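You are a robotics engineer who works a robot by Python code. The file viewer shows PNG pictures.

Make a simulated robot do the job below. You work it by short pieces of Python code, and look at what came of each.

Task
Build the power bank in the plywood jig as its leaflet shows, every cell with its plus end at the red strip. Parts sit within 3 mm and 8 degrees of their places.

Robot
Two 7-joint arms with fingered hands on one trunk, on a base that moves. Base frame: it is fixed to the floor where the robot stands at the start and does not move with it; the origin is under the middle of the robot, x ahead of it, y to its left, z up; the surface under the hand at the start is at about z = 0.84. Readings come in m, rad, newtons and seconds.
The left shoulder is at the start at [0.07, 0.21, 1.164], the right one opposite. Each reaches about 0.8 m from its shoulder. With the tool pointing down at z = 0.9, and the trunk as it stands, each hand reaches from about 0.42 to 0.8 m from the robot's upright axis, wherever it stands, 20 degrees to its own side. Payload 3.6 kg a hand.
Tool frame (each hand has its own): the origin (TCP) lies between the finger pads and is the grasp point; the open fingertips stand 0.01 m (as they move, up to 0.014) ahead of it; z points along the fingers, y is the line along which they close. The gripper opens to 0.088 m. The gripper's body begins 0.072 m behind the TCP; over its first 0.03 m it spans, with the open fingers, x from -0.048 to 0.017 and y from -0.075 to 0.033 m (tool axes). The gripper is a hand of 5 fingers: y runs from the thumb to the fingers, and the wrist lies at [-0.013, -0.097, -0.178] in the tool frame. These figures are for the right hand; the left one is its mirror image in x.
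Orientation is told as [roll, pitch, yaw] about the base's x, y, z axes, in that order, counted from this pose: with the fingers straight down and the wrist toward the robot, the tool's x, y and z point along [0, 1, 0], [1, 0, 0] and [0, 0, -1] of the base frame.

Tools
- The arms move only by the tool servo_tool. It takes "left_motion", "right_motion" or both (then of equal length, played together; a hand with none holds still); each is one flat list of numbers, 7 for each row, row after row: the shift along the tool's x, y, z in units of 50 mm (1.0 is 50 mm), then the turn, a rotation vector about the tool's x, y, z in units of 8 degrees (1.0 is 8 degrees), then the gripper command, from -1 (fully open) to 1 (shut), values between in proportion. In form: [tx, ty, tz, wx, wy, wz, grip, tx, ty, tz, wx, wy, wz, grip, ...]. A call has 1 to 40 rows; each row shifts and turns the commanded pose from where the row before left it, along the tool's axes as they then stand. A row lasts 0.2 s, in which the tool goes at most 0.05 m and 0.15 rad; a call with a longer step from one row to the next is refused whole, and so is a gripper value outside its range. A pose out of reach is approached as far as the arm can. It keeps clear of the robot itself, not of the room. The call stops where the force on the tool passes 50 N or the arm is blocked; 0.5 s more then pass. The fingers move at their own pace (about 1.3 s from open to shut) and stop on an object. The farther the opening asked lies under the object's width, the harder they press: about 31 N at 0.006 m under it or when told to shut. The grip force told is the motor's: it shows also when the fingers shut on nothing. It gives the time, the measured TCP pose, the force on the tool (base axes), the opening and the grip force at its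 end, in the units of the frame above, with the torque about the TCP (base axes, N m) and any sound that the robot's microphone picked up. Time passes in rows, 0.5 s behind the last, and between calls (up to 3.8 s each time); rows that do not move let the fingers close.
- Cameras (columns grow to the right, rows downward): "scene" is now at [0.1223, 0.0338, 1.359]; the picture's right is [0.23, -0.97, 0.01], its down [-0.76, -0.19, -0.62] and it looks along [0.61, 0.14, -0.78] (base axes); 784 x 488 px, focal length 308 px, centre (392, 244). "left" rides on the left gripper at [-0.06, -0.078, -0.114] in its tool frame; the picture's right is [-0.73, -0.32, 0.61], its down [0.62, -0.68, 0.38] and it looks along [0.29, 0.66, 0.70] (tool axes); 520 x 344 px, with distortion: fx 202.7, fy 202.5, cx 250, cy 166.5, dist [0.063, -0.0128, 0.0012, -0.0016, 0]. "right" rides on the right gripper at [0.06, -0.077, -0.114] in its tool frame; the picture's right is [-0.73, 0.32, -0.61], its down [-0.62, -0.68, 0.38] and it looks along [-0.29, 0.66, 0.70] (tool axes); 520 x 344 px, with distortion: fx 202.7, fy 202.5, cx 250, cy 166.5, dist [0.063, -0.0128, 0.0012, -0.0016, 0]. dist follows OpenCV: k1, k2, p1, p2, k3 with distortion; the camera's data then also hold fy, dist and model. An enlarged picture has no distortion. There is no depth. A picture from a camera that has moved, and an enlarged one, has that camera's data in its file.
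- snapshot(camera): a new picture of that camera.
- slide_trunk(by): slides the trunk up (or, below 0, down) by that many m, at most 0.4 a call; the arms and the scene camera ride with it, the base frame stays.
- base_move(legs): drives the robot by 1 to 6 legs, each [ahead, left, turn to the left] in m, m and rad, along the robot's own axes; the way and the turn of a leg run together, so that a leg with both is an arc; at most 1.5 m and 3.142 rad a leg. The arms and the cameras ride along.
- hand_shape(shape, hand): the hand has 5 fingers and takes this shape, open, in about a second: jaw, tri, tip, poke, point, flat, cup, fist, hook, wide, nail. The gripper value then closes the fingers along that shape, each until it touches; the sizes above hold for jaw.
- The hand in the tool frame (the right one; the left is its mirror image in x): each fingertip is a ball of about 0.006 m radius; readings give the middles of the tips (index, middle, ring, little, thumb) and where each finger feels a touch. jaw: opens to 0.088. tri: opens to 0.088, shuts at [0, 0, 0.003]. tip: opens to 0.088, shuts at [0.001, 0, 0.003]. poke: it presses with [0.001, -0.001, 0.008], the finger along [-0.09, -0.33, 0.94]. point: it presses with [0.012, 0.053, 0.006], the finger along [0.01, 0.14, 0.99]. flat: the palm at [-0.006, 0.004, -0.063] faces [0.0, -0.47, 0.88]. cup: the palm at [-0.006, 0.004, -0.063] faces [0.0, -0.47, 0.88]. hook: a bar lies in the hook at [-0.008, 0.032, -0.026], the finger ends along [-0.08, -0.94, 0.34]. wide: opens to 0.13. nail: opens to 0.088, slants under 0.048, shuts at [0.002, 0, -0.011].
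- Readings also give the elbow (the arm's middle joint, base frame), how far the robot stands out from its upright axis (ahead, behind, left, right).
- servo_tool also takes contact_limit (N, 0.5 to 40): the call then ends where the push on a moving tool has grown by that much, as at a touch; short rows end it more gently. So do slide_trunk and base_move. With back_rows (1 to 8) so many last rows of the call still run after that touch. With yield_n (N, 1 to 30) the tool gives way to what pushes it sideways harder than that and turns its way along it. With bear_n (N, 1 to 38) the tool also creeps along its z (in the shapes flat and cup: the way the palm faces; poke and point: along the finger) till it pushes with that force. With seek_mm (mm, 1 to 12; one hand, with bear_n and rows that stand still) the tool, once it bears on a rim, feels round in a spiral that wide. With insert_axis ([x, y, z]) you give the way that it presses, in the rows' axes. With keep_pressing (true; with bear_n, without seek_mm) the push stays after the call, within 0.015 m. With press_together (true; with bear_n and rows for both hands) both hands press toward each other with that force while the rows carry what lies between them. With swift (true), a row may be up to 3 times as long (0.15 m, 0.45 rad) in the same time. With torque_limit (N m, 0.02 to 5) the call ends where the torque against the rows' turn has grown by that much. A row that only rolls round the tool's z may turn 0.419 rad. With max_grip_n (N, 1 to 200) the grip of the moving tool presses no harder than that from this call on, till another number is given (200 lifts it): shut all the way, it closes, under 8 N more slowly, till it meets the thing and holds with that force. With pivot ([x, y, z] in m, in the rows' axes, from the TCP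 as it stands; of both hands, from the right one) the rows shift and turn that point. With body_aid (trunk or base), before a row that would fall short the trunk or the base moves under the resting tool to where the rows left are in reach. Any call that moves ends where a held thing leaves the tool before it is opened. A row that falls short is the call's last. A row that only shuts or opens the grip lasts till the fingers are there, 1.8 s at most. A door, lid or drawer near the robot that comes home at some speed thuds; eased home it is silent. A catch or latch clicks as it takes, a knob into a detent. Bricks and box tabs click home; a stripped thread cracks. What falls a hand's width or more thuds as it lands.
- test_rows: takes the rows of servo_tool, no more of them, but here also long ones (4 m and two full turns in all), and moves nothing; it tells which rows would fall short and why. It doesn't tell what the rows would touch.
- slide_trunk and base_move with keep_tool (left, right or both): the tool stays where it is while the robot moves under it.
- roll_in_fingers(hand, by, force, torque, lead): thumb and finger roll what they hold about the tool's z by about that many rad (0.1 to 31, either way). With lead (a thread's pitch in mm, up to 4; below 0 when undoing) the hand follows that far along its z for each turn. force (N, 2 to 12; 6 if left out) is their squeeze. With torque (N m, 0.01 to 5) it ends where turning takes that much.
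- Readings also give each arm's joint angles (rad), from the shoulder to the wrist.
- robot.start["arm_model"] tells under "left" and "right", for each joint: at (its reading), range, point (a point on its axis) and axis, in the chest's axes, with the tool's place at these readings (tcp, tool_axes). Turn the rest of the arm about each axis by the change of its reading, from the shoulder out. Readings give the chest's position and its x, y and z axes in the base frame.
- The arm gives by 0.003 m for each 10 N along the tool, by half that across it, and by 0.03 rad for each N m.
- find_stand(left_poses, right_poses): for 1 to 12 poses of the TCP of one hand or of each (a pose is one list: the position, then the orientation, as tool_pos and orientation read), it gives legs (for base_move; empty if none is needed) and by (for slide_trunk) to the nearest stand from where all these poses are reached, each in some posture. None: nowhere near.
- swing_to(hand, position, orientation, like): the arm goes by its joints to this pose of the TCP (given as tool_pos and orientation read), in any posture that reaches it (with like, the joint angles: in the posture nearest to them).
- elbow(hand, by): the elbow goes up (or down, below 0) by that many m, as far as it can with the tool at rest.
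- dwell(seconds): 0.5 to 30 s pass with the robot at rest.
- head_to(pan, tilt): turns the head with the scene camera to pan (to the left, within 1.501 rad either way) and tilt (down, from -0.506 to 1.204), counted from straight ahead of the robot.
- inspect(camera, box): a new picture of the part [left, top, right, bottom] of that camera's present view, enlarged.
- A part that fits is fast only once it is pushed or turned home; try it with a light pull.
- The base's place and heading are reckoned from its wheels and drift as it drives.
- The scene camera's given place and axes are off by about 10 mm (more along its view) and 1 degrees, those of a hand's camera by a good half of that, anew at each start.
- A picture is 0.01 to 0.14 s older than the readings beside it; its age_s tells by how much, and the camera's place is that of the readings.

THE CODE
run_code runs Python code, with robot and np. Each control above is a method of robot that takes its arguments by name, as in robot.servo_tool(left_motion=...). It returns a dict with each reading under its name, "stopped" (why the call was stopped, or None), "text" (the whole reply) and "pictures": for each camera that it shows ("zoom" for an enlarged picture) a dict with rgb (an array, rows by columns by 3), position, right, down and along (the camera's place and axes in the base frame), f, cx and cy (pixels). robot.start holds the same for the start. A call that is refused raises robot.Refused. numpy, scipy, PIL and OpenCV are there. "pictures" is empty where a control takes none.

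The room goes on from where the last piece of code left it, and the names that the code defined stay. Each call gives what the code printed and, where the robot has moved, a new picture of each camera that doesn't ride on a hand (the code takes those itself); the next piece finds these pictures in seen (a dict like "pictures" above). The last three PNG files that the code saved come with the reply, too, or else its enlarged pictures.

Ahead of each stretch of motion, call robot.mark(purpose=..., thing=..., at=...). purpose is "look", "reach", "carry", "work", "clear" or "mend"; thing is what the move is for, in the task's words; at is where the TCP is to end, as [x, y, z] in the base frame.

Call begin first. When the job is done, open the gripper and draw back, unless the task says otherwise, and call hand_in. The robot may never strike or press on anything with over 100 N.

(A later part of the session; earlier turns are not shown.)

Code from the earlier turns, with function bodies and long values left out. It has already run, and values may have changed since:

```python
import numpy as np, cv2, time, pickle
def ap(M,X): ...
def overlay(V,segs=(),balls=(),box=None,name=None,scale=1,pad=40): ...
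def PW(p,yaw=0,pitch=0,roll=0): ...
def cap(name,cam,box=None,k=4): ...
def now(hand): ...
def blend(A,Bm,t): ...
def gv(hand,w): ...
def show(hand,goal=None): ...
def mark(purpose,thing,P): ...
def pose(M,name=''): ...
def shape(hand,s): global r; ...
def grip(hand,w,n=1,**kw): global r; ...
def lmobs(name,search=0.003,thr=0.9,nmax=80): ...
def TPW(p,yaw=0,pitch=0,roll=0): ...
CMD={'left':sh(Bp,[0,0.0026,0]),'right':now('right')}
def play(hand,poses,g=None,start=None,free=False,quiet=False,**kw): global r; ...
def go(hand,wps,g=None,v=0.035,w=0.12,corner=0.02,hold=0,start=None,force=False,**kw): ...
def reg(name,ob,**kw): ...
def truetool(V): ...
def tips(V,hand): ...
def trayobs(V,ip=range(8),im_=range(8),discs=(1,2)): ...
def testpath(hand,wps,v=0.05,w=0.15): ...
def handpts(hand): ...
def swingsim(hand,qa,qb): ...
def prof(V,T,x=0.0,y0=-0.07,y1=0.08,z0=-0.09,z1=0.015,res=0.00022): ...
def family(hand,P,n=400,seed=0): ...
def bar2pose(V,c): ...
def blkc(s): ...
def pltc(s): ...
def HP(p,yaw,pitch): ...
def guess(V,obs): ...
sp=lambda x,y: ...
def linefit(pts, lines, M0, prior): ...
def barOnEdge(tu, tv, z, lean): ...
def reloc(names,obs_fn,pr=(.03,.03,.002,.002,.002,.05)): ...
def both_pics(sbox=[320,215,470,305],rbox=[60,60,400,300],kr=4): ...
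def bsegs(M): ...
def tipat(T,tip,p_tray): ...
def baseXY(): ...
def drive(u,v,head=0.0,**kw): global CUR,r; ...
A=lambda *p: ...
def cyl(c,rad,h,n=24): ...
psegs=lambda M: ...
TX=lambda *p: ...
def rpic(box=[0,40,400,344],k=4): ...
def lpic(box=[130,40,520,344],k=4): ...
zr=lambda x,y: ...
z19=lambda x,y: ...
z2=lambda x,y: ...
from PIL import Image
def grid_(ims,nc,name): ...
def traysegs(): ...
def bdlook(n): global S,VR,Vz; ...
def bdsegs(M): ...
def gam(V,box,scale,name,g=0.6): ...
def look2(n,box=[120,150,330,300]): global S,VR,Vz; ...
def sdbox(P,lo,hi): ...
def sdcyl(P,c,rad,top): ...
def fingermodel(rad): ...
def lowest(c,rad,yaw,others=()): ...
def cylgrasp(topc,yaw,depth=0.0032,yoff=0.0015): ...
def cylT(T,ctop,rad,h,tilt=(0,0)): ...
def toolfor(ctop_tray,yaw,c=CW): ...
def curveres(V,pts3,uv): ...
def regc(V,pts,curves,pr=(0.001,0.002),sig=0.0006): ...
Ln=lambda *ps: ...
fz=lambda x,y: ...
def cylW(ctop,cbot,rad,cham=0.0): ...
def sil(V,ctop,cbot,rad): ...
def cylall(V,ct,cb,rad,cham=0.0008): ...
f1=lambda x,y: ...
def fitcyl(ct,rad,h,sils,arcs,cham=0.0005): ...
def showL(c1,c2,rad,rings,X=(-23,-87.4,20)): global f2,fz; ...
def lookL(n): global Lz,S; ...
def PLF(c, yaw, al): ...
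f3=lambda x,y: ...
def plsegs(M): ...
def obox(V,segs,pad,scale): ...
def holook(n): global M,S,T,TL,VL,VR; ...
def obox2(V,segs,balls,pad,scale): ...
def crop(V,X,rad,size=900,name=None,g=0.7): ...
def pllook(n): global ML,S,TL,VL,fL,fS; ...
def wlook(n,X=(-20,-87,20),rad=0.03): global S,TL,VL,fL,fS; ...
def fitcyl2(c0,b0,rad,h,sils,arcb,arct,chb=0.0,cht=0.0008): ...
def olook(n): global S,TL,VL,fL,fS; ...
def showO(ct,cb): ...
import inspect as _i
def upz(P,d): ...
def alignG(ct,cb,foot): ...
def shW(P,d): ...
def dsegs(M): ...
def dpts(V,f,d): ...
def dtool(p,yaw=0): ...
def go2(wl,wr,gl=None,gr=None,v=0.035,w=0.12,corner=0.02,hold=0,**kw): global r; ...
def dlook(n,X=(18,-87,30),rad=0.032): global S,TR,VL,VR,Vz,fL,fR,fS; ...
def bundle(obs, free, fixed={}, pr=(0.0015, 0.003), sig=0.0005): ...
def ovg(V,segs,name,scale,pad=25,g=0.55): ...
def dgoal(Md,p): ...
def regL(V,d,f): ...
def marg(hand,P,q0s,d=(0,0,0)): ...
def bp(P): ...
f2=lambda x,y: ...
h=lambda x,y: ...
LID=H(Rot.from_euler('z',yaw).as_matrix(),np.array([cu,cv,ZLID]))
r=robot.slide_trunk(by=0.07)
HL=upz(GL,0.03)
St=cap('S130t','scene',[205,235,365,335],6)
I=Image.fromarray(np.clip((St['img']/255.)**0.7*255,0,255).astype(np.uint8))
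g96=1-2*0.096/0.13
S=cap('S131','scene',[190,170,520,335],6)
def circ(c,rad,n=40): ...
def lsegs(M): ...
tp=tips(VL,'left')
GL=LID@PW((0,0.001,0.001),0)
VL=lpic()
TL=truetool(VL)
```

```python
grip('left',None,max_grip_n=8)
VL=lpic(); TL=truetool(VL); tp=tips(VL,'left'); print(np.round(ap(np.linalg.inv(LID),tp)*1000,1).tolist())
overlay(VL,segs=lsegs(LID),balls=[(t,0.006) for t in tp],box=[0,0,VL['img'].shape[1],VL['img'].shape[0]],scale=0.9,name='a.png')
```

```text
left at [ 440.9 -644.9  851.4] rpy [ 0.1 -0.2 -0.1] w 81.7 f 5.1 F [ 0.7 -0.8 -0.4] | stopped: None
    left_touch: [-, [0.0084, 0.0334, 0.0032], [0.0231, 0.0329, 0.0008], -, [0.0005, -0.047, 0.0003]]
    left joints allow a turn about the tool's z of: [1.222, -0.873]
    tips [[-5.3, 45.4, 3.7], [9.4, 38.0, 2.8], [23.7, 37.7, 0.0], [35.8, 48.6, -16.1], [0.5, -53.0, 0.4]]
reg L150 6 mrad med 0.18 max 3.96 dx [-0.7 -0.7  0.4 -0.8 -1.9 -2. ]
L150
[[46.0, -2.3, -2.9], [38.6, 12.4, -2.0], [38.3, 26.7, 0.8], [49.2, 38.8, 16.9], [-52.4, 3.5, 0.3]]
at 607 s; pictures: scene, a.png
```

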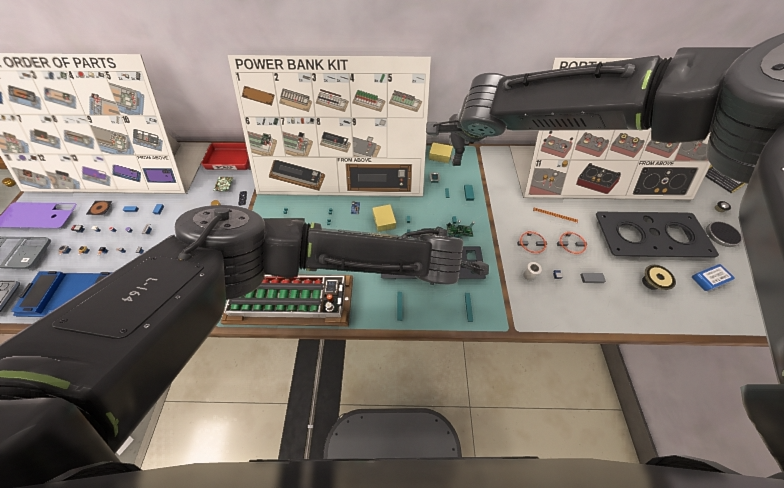

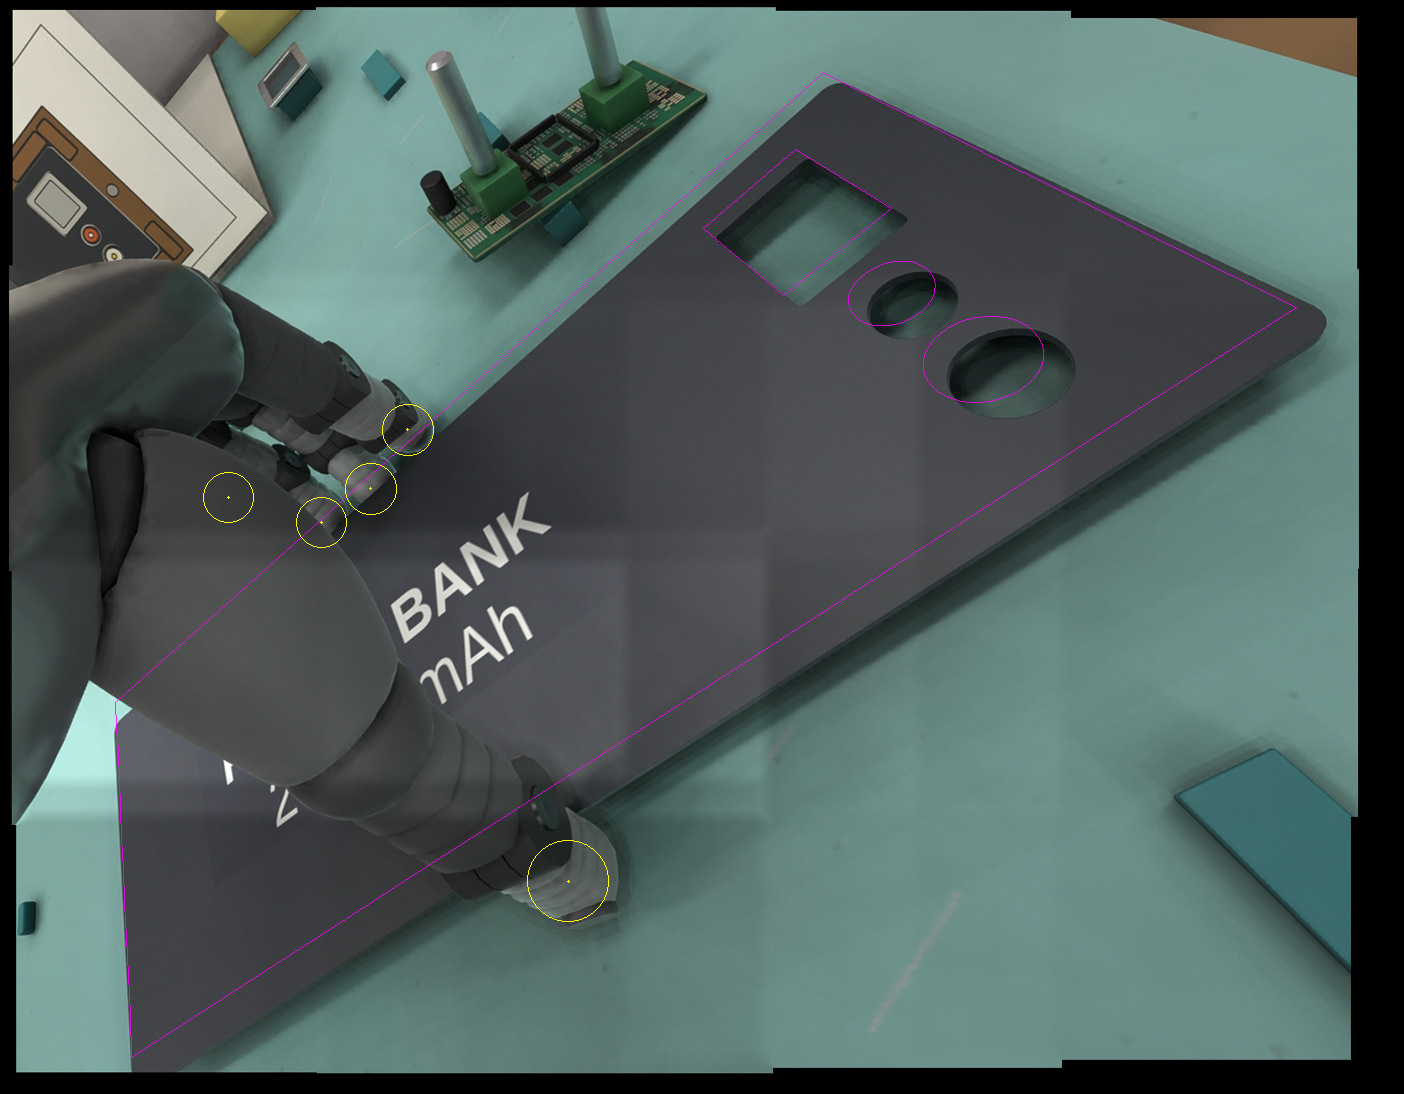

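```python
grip('left',None,n=3,max_grip_n=12)
VL=lpic(); TL=truetool(VL); tp=tips(VL,'left'); print(np.round(ap(np.linalg.inv(LID),tp)*1000,1).tolist())
overlay(VL,segs=lsegs(LID),balls=[(t,0.006) for t in tp],box=[0,0,VL['img'].shape[1],VL['img'].shape[0]],scale=0.9,name='a.png')
```

```text
left at [ 441.  -643.5  853.7] rpy [ 0.1 -0.1 -0.1] w 76.3 f 12.2 F [-0.7  0.9  1.9] | stopped: None
    left_touch: [[-0.005, 0.0357, -0.0008], [0.0092, 0.0362, 0.0007], [0.0227, 0.0349, 0.0], -, [-0.0005, -0.0434, 0.0025]]
    left joints allow a turn about the tool's z of: [1.222, -0.873]
    tips [[-5.4, 41.1, 5.5], [9.0, 39.7, 4.7], [22.7, 38.3, -0.2], [35.9, 45.7, -14.7], [0.4, -48.0, 2.4]]
reg L151 6 mrad med 0.20 max 4.37 dx [ 0.1 -0.5  0.4 -0.8 -0.  -1.1]
L151
[[41.4, -2.3, -4.1], [40.0, 12.1, -3.3], [38.6, 25.8, 1.6], [46.0, 39.0, 16.1], [-47.7, 3.5, -1.0]]
at 609 s; pictures: scene, a.png
```

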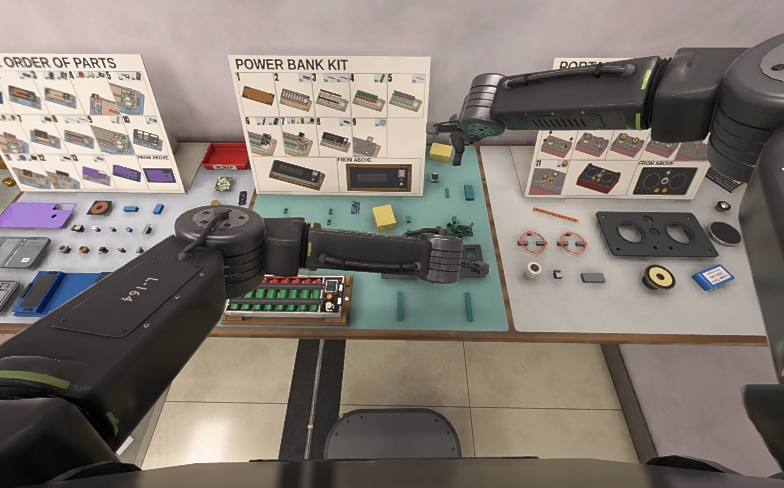

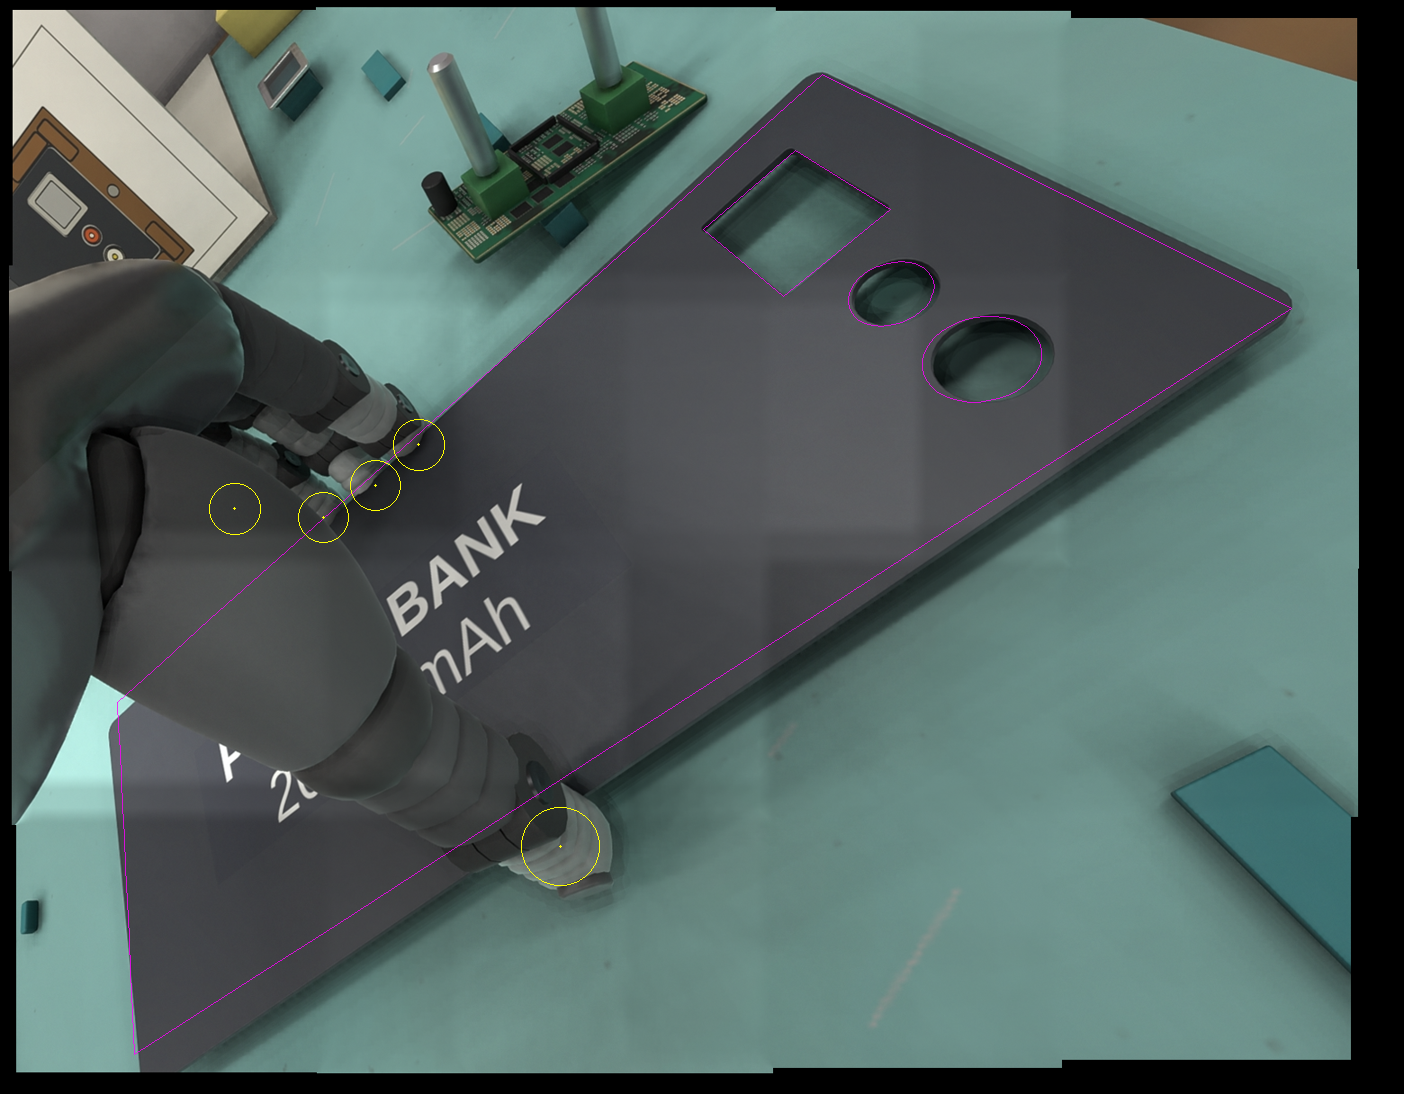

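```python
CMD['left']=TL.copy()
mark('carry','lid',TPW([0,0,25],0))
play('left',[upz(TL,z/1000) for z in [1.5,4,8,13,19,25,30,33]])
print(r['left_fingertips'])
VL=lpic(); TL=truetool(VL); pose(TL,'left')
Image.fromarray(np.clip((VL['img']/255.)**0.7*255,0,255).astype(np.uint8)).save('a.png'); print(VL['img'].shape)
S=cap('S132','scene',[190,170,520,335],6); reg('S132',lmobs('S132')+trayobs(S,(),(),(1,2)))
fS=crop(S,np.array([0.44,-0.65,0.885]),0.13,size=1300,name='b.png')
```

```text
left at [ 439.9 -644.   869.3] rpy [ 0.1 -0.1 -0.1] w 43.5 f 0.1 F [ 0.1  0.7 -0.3] err [ -1.3   0.1 -16.1] mm [ 0.12 -0.08  0.06] deg | stopped: stopped in row 7 (left hand): the held thing left the tool; the commanded pose is now the measured one
    left joints allow a turn about the tool's z of: [1.222, -0.873]
    stopped in row 7 (left hand): the held thing left the tool; the commanded pose is now the measured one
[[-0.0056, 0.0293, 0.0031], [0.0088, 0.0208, 0.0029], [0.0225, 0.0261, 0.0001], [0.0361, 0.0468, -0.0155], [-0.0003, -0.03, 0.003]]
reg L152 9 mrad med 0.16 max 2.94 dx [-1.1  0.1  1.  -2.3 -1.5 -2.2]
L152
left [ 441.2 -643.5  868.3] rpy [179.84  -0.18  89.95]
(1216, 1560, 3)
reg S132 50 mrad med 0.08 max 0.63 dx [ 0.4  0.   0.1 -0.8  0.4 -0.4]
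at 611 s; pictures: scene, a.png, b.png
```

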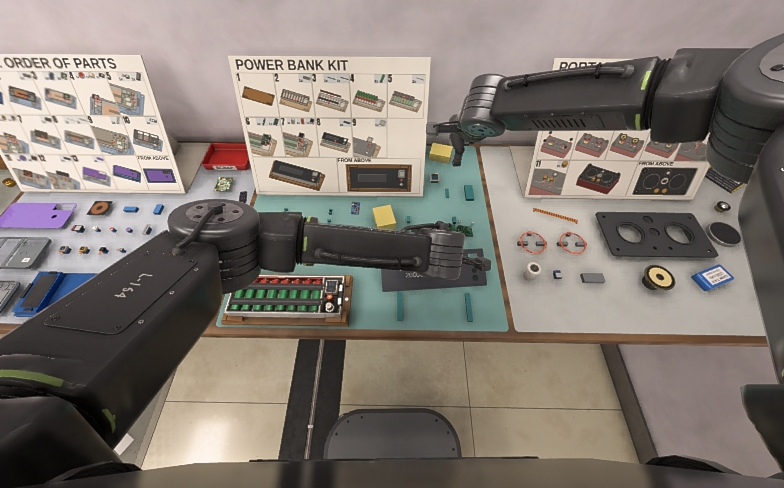

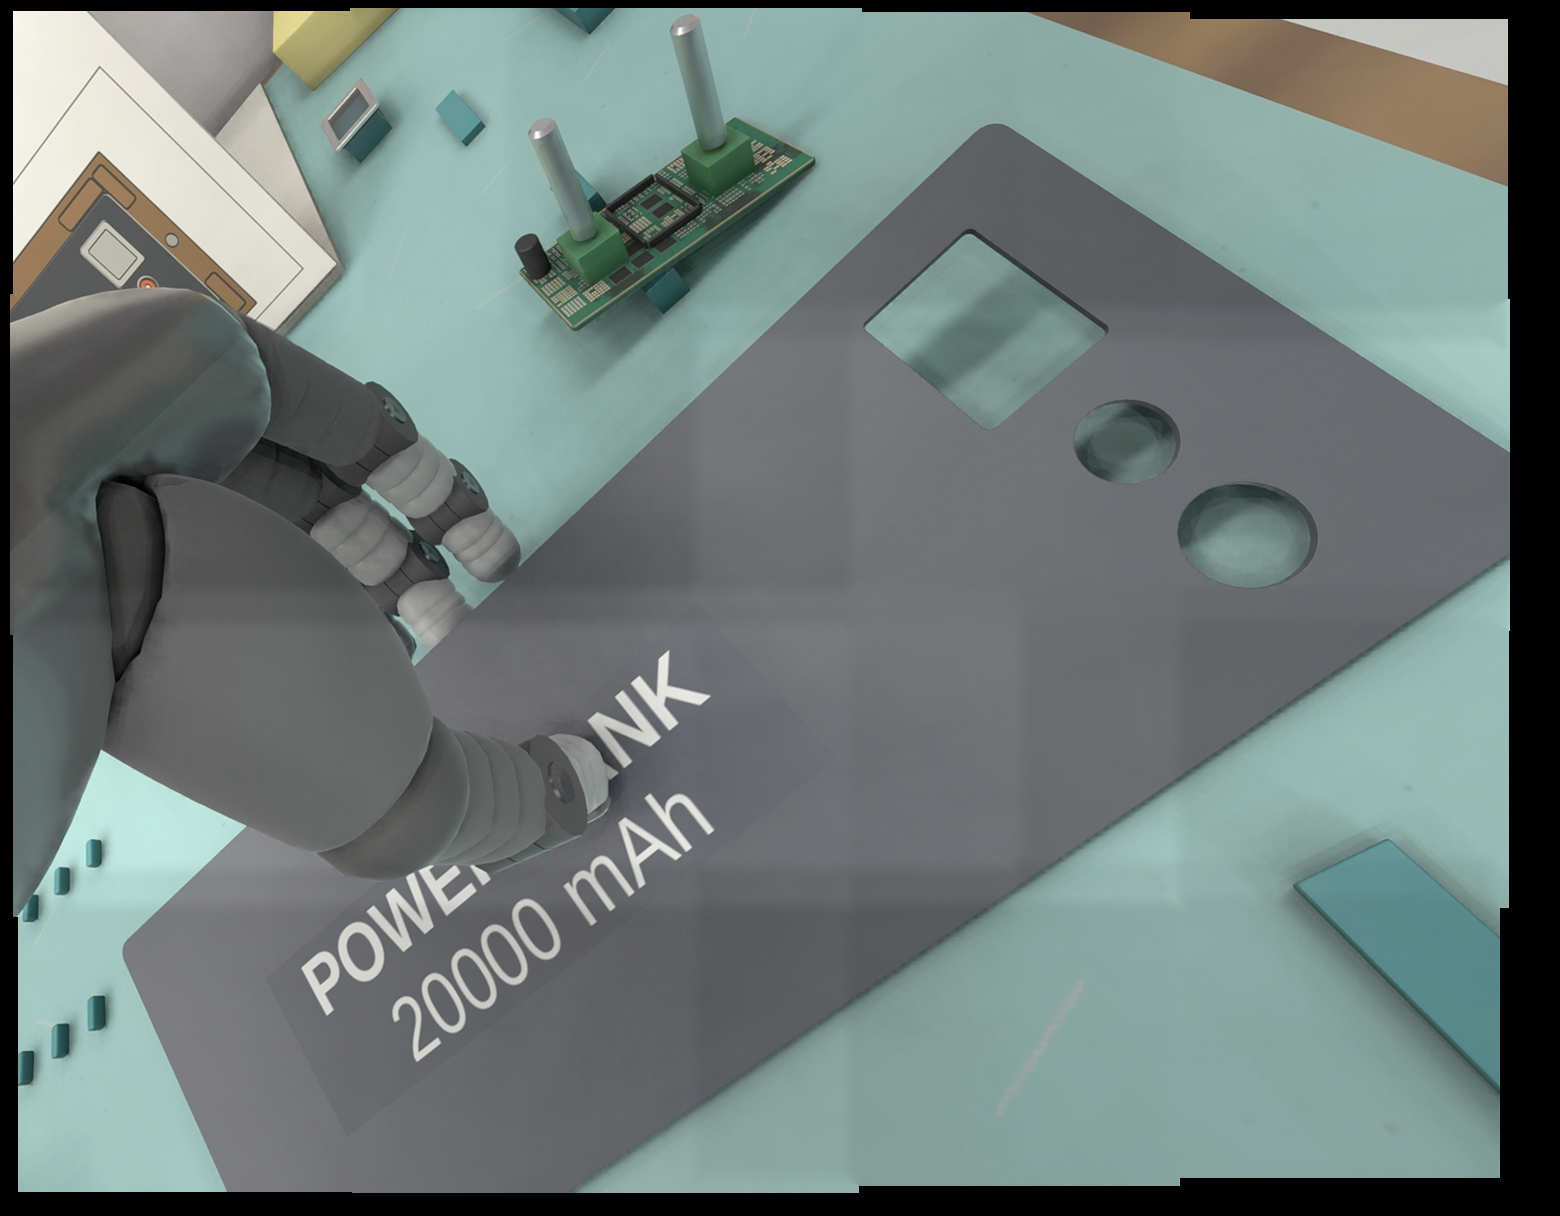

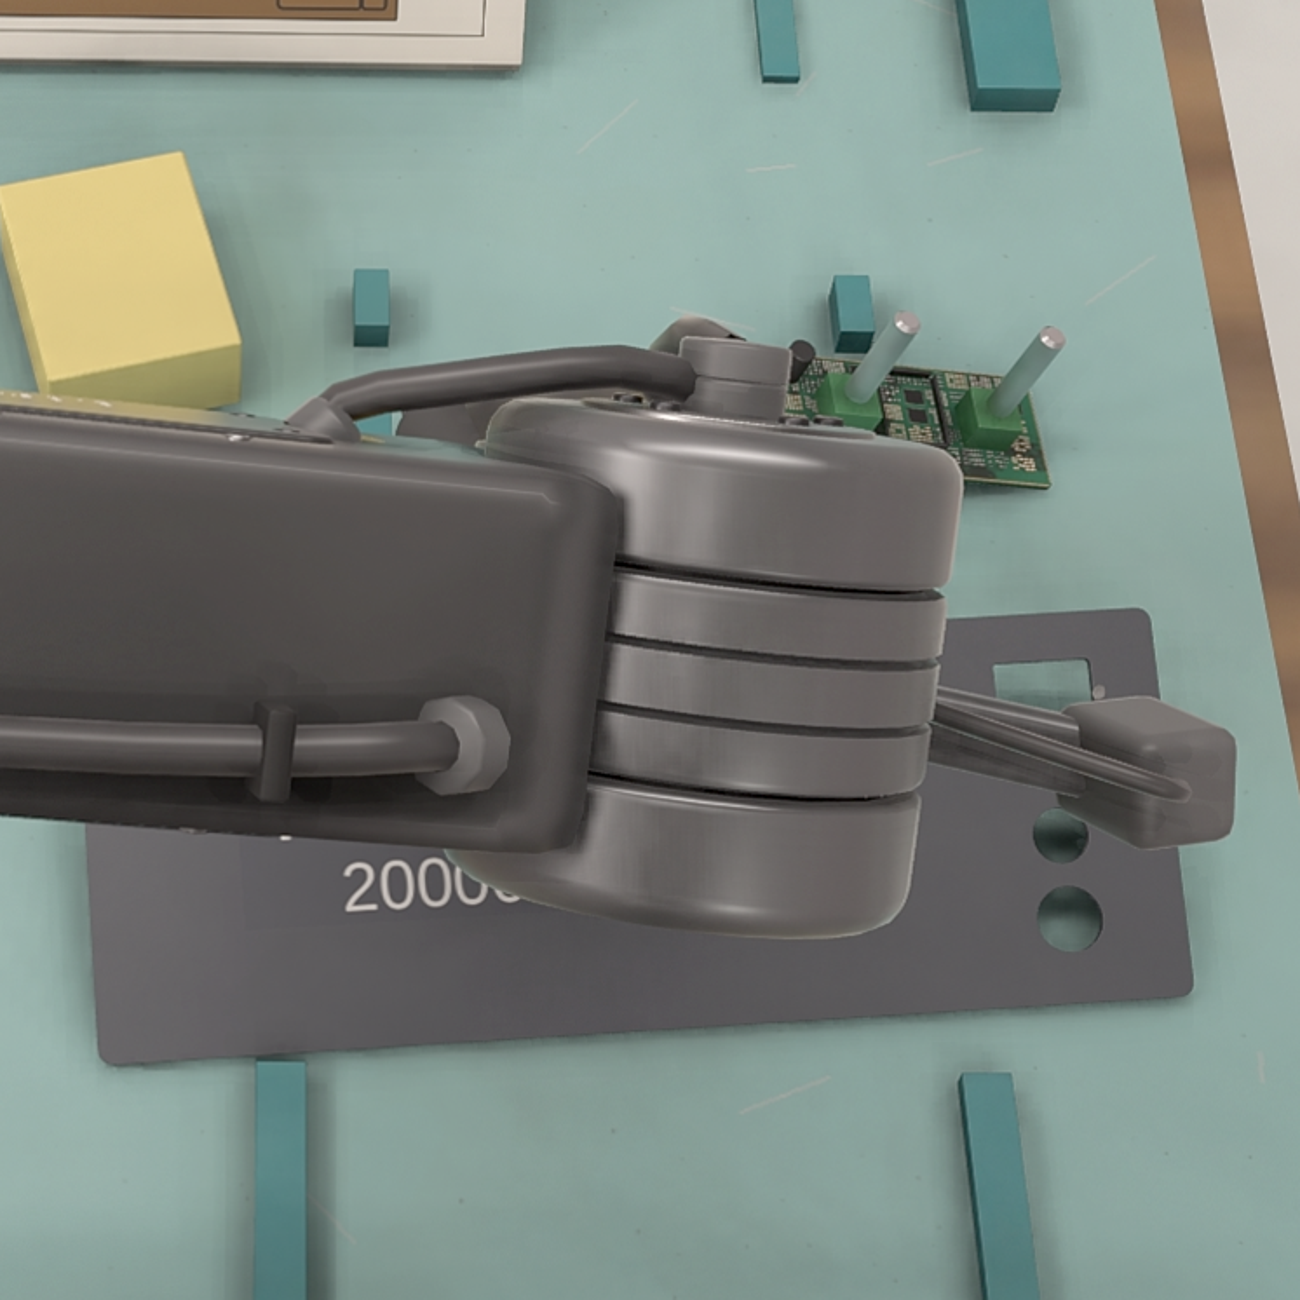

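```python
LK=dict(sq_fr=(29.8,-97.3,0),sq_nr=(6.1,-97.3,0),sq_nl=(6.1,-77.1,0),sq_fl=(29.8,-77.1,0),h1=(-6.1,-87.1,0),h2=(-23.1,-87.1,0))
LE=dict(far=((39.85,100,0),(39.85,-100,0)),near=((-39.85,100,0),(-39.85,-100,0)),left=((35,110.75,0),(-35,110.75,0)),right=((35,-110.75,0),(-35,-110.75,0)))
def lobs(V,f,pts={},ed={}):
    return [(V,np.array(LK[k])/1000,f(*v)) for k,v in pts.items()],[(V,np.array(LE[k][0])/1000,np.array(LE[k][1])/1000,f(*p)) for k,v in ed.items() for p in v]
idf=lambda x,y:np.array([x,y],float)
p1,l1=lobs(VL,idf,dict(sq_fr=(969,228),sq_nr=(1109,329),sq_nl=(990,431),sq_fl=(863,325),h1=(1127,442),h2=(1248,535)),dict(far=[(700,397),(200,868),(950,152)],near=[(620,1160),(1400,622)],right=[(1100,187),(1480,436)],left=[(150,1018),(220,1175)]))
p2,l2=lobs(S,fS,dict(h1=(1060,836),h2=(1070,918)),dict(near=[(130,1064),(1170,996)],left=[(88,850),(98,1040)],right=[(1152,630),(1192,970)],far=[(960,618),(1130,607)]))
ML=linefit(p1+p2,l1+l2,LID,[0.05]*3+[0.5]*3); pose(ML,'lid')
print('corners',np.round(ap(ML,np.array([[39.85,110.75,0],[39.85,-110.75,0],[-39.85,-110.75,0],[-39.85,110.75,0]])/1000)*1000,1).tolist())
tp=tips(VL,'left'); print('tips in lid',np.round(ap(np.linalg.inv(ML),tp)*1000,1).tolist()); print('tips W',np.round(tp*1000,1).tolist())
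print([l for l in r['text'].split('\n') if 'touch' in l or 'heard' in l])
overlay(VL,segs=lsegs(ML),balls=[(t,0.006) for t in tp],box=[0,0,VL['img'].shape[1],VL['img'].shape[0]],scale=0.9,name='a.png')
VRb=cap('Rb132','right',None); Image.fromarray(VRb['img']).resize((1040,688)).save('b.png')
```

```text
fit rms 1.65 max 4.58
lid [ 413.5 -648.7  856.4] rpy [  0.31 -21.75   4.99]
corners [[440.5, -535.2, 871.8], [460.2, -755.8, 870.7], [386.5, -762.3, 841.1], [366.8, -541.7, 842.2]]
tips in lid [[56.0, -5.4, -12.8], [49.4, 9.7, -10.0], [56.5, 22.8, -9.8], [82.5, 34.6, -3.3], [1.6, 5.2, 8.8]]
tips W [[470.5, -649.2, 865.3], [462.0, -634.8, 865.5], [467.3, -621.1, 868.4], [488.0, -607.5, 884.1], [411.2, -643.8, 865.2]]
[]
at 611 s; pictures: a.png, b.png
```

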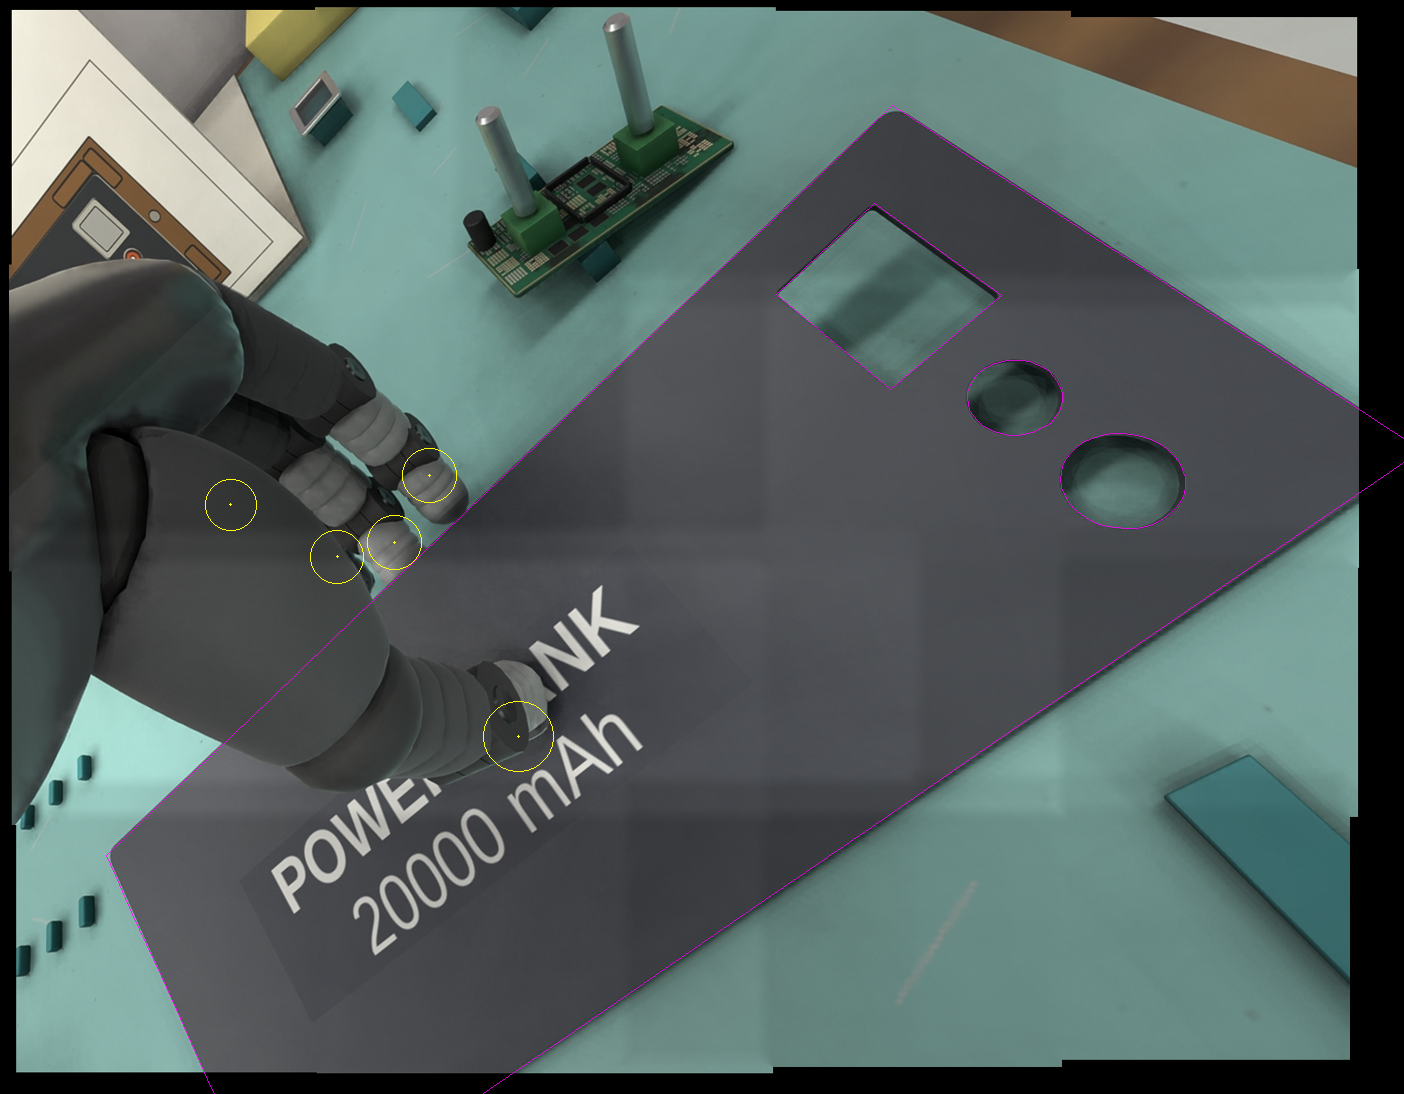

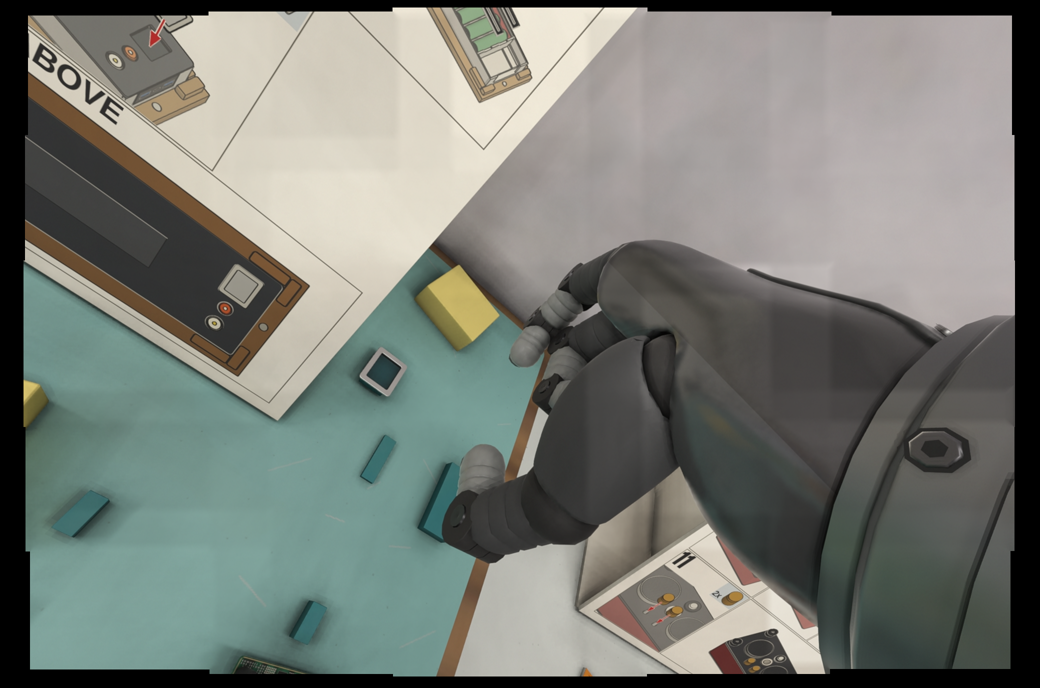

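```python
r=robot.dwell(seconds=0.5); show('left'); print(r['left_fingertips'])
VL=lpic(); TL=truetool(VL); pose(TL,'left')
Image.fromarray(np.clip((VL['img']/255.)**0.7*255,0,255).astype(np.uint8)).save('a.png')
S=cap('S133','scene',[190,170,520,335],6); reg('S133',lmobs('S133')+trayobs(S,(),(),(1,2)))
fS=crop(S,np.array([0.44,-0.65,0.885]),0.13,size=1300,name='b.png')
```

```text
left at [ 439.7 -643.9  869.6] rpy [ 0.1 -0.1 -0.1] w 15.4 f 0.1 F [ 0.7 -0.4  1.5] | stopped: None
    left_touch: [[-0.0062, 0.0086, 0.0001], [0.0083, 0.0078, -0.0002], [0.0233, 0.0067, 0.0002], -, [0.0035, -0.0225, 0.0099]]
[[-0.0053, 0.0129, 0.0047], [0.0099, 0.0109, 0.0038], [0.0222, 0.011, 0.0009], [0.036, 0.0509, -0.0179], [-0.0004, -0.021, 0.0037]]
reg L153 9 mrad med 0.14 max 3.34 dx [ 0.  -0.   0.1 -1.9 -0.3 -1.3]
L153
left [ 440.7 -643.5  869.3] rpy [-179.99   -0.07   89.82]
reg S133 52 mrad med 0.09 max 0.59 dx [ 0.3 -0.1  0.3 -0.8  0.4 -0.4]
at 612 s; pictures: scene, a.png, b.png
```

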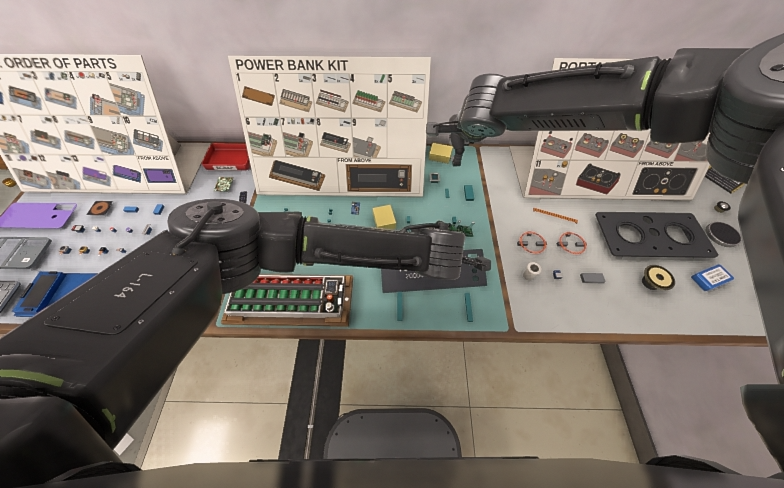

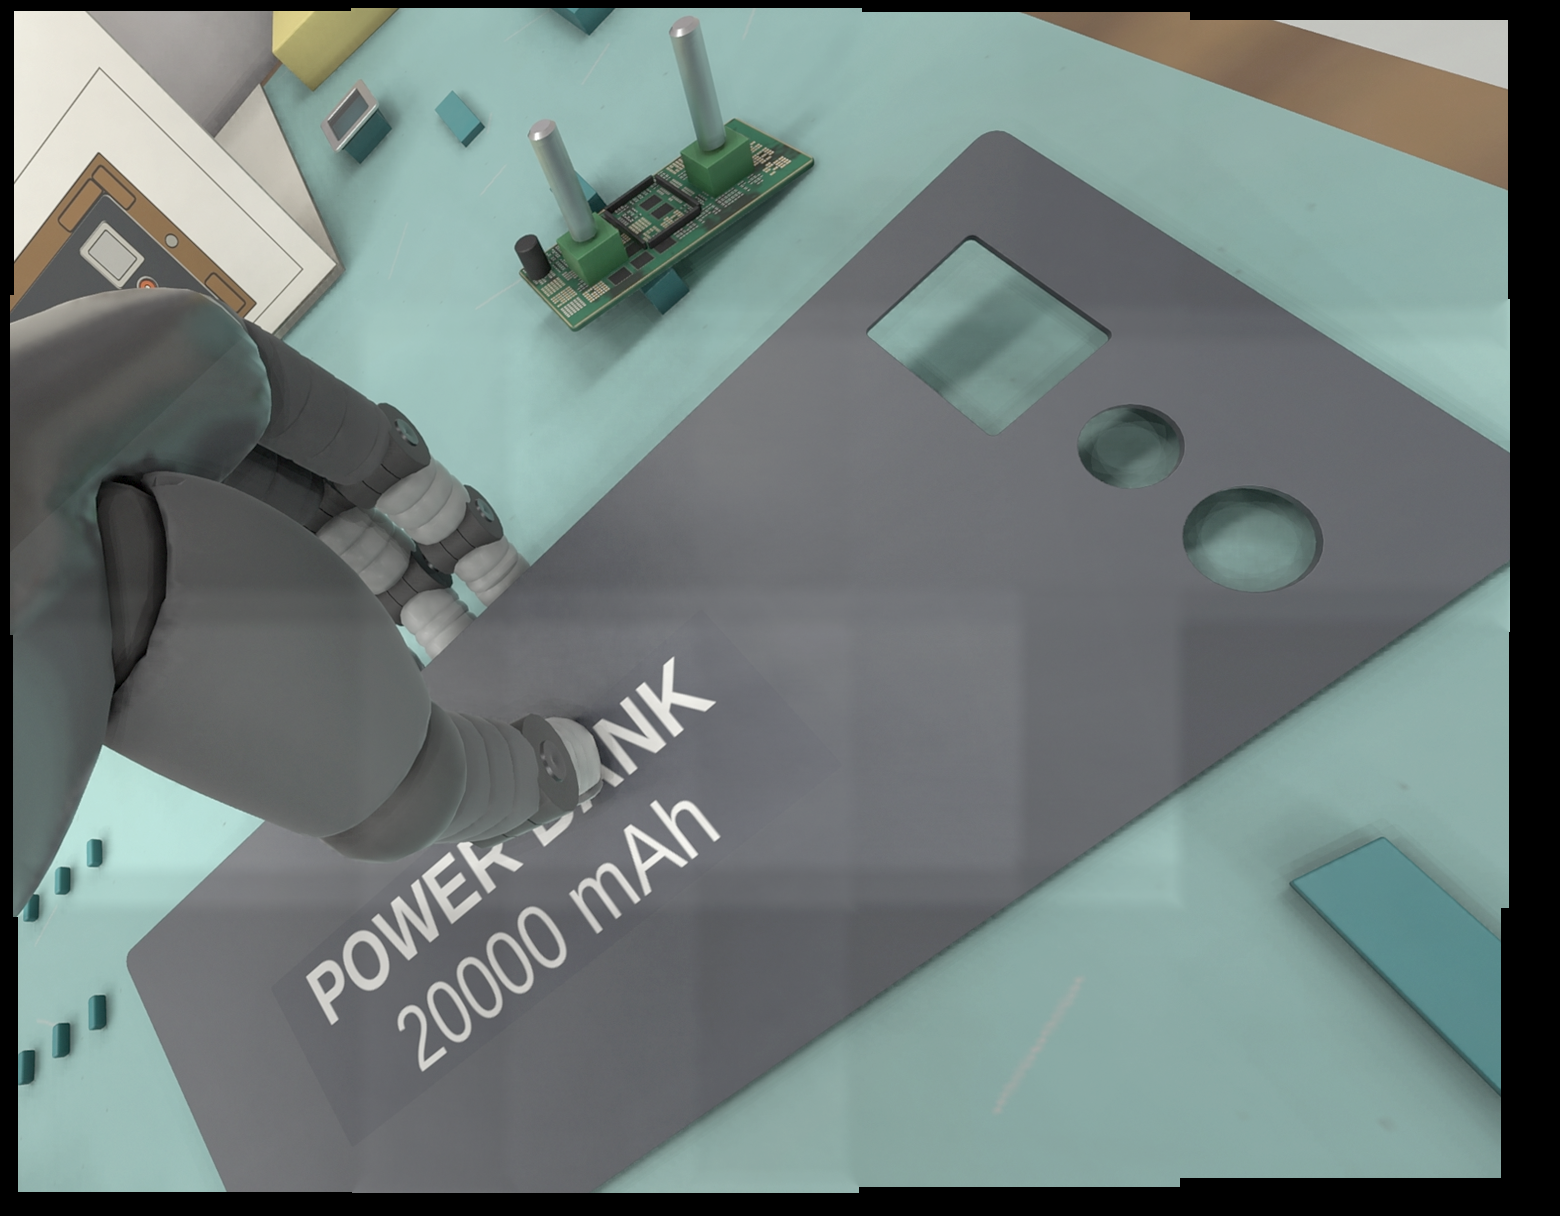

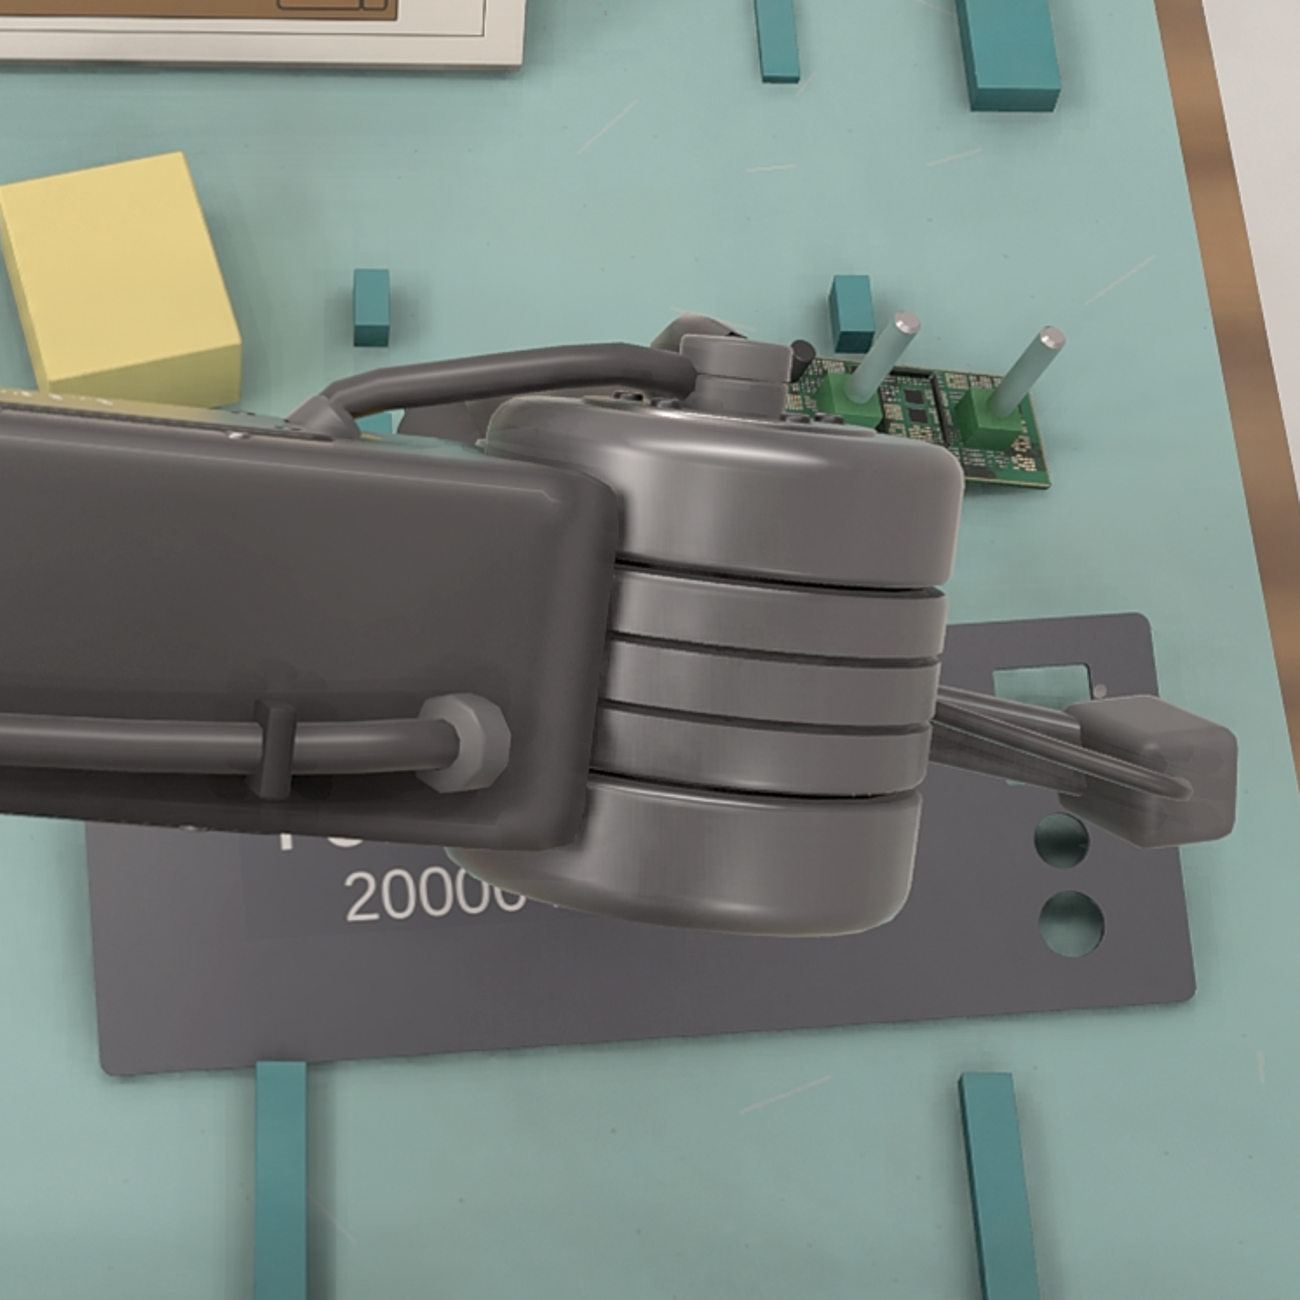

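```python
CMD['left']=TL.copy()
P1=PW(TL[:3,3]+np.array([0.010,0,-0.002]),-3)
mark('mend','lid',P1)
ps=[blend(TL,P1,t) for t in (0.15,0.45,0.8,1,1,1)]
play('left',ps,g=[1,1,1,1,1,gv('left',0.098)])
print(r['left_fingertips'],[l for l in r['text'].split('\n') if 'heard' in l])
VL=lpic(); TL=truetool(VL); pose(TL,'left')
Image.fromarray(np.clip((VL['img']/255.)**0.7*255,0,255).astype(np.uint8)).save('a.png')
S=cap('S134','scene',[190,170,520,335],6); reg('S134',lmobs('S134')+trayobs(S,(),(),(1,2)))
fS=crop(S,np.array([0.44,-0.65,0.885]),0.13,size=1300,name='b.png')
```

```text
left at [ 450.3 -642.7  867.4] rpy [-0.  -0.3 -2.7] w 99.5 f 0.0 F [-0.4  0.4 -0.1] err [-0.4  0.8  0.1] mm [-0.01 -0.27  0.28] deg | stopped: None
    left joints allow a turn about the tool's z of: [1.047, -1.047]
[[-0.0042, 0.0553, -0.0014], [0.0089, 0.0551, 0.0001], [0.0221, 0.0555, -0.0021], [0.035, 0.0494, -0.017], [0.0002, -0.0548, -0.0023]] []
reg L154 6 mrad med 0.30 max 0.84 dx [-1.  -0.7  1.2 -0.3  1.1  0.2]
L154
left [ 451.7 -642.5  867. ] rpy [179.72  -0.14  87.19]
reg S134 51 mrad med 0.09 max 0.61 dx [ 0.3  0.   0.1 -0.8  0.4 -0.4]
at 614 s; pictures: scene, a.png, b.png
```

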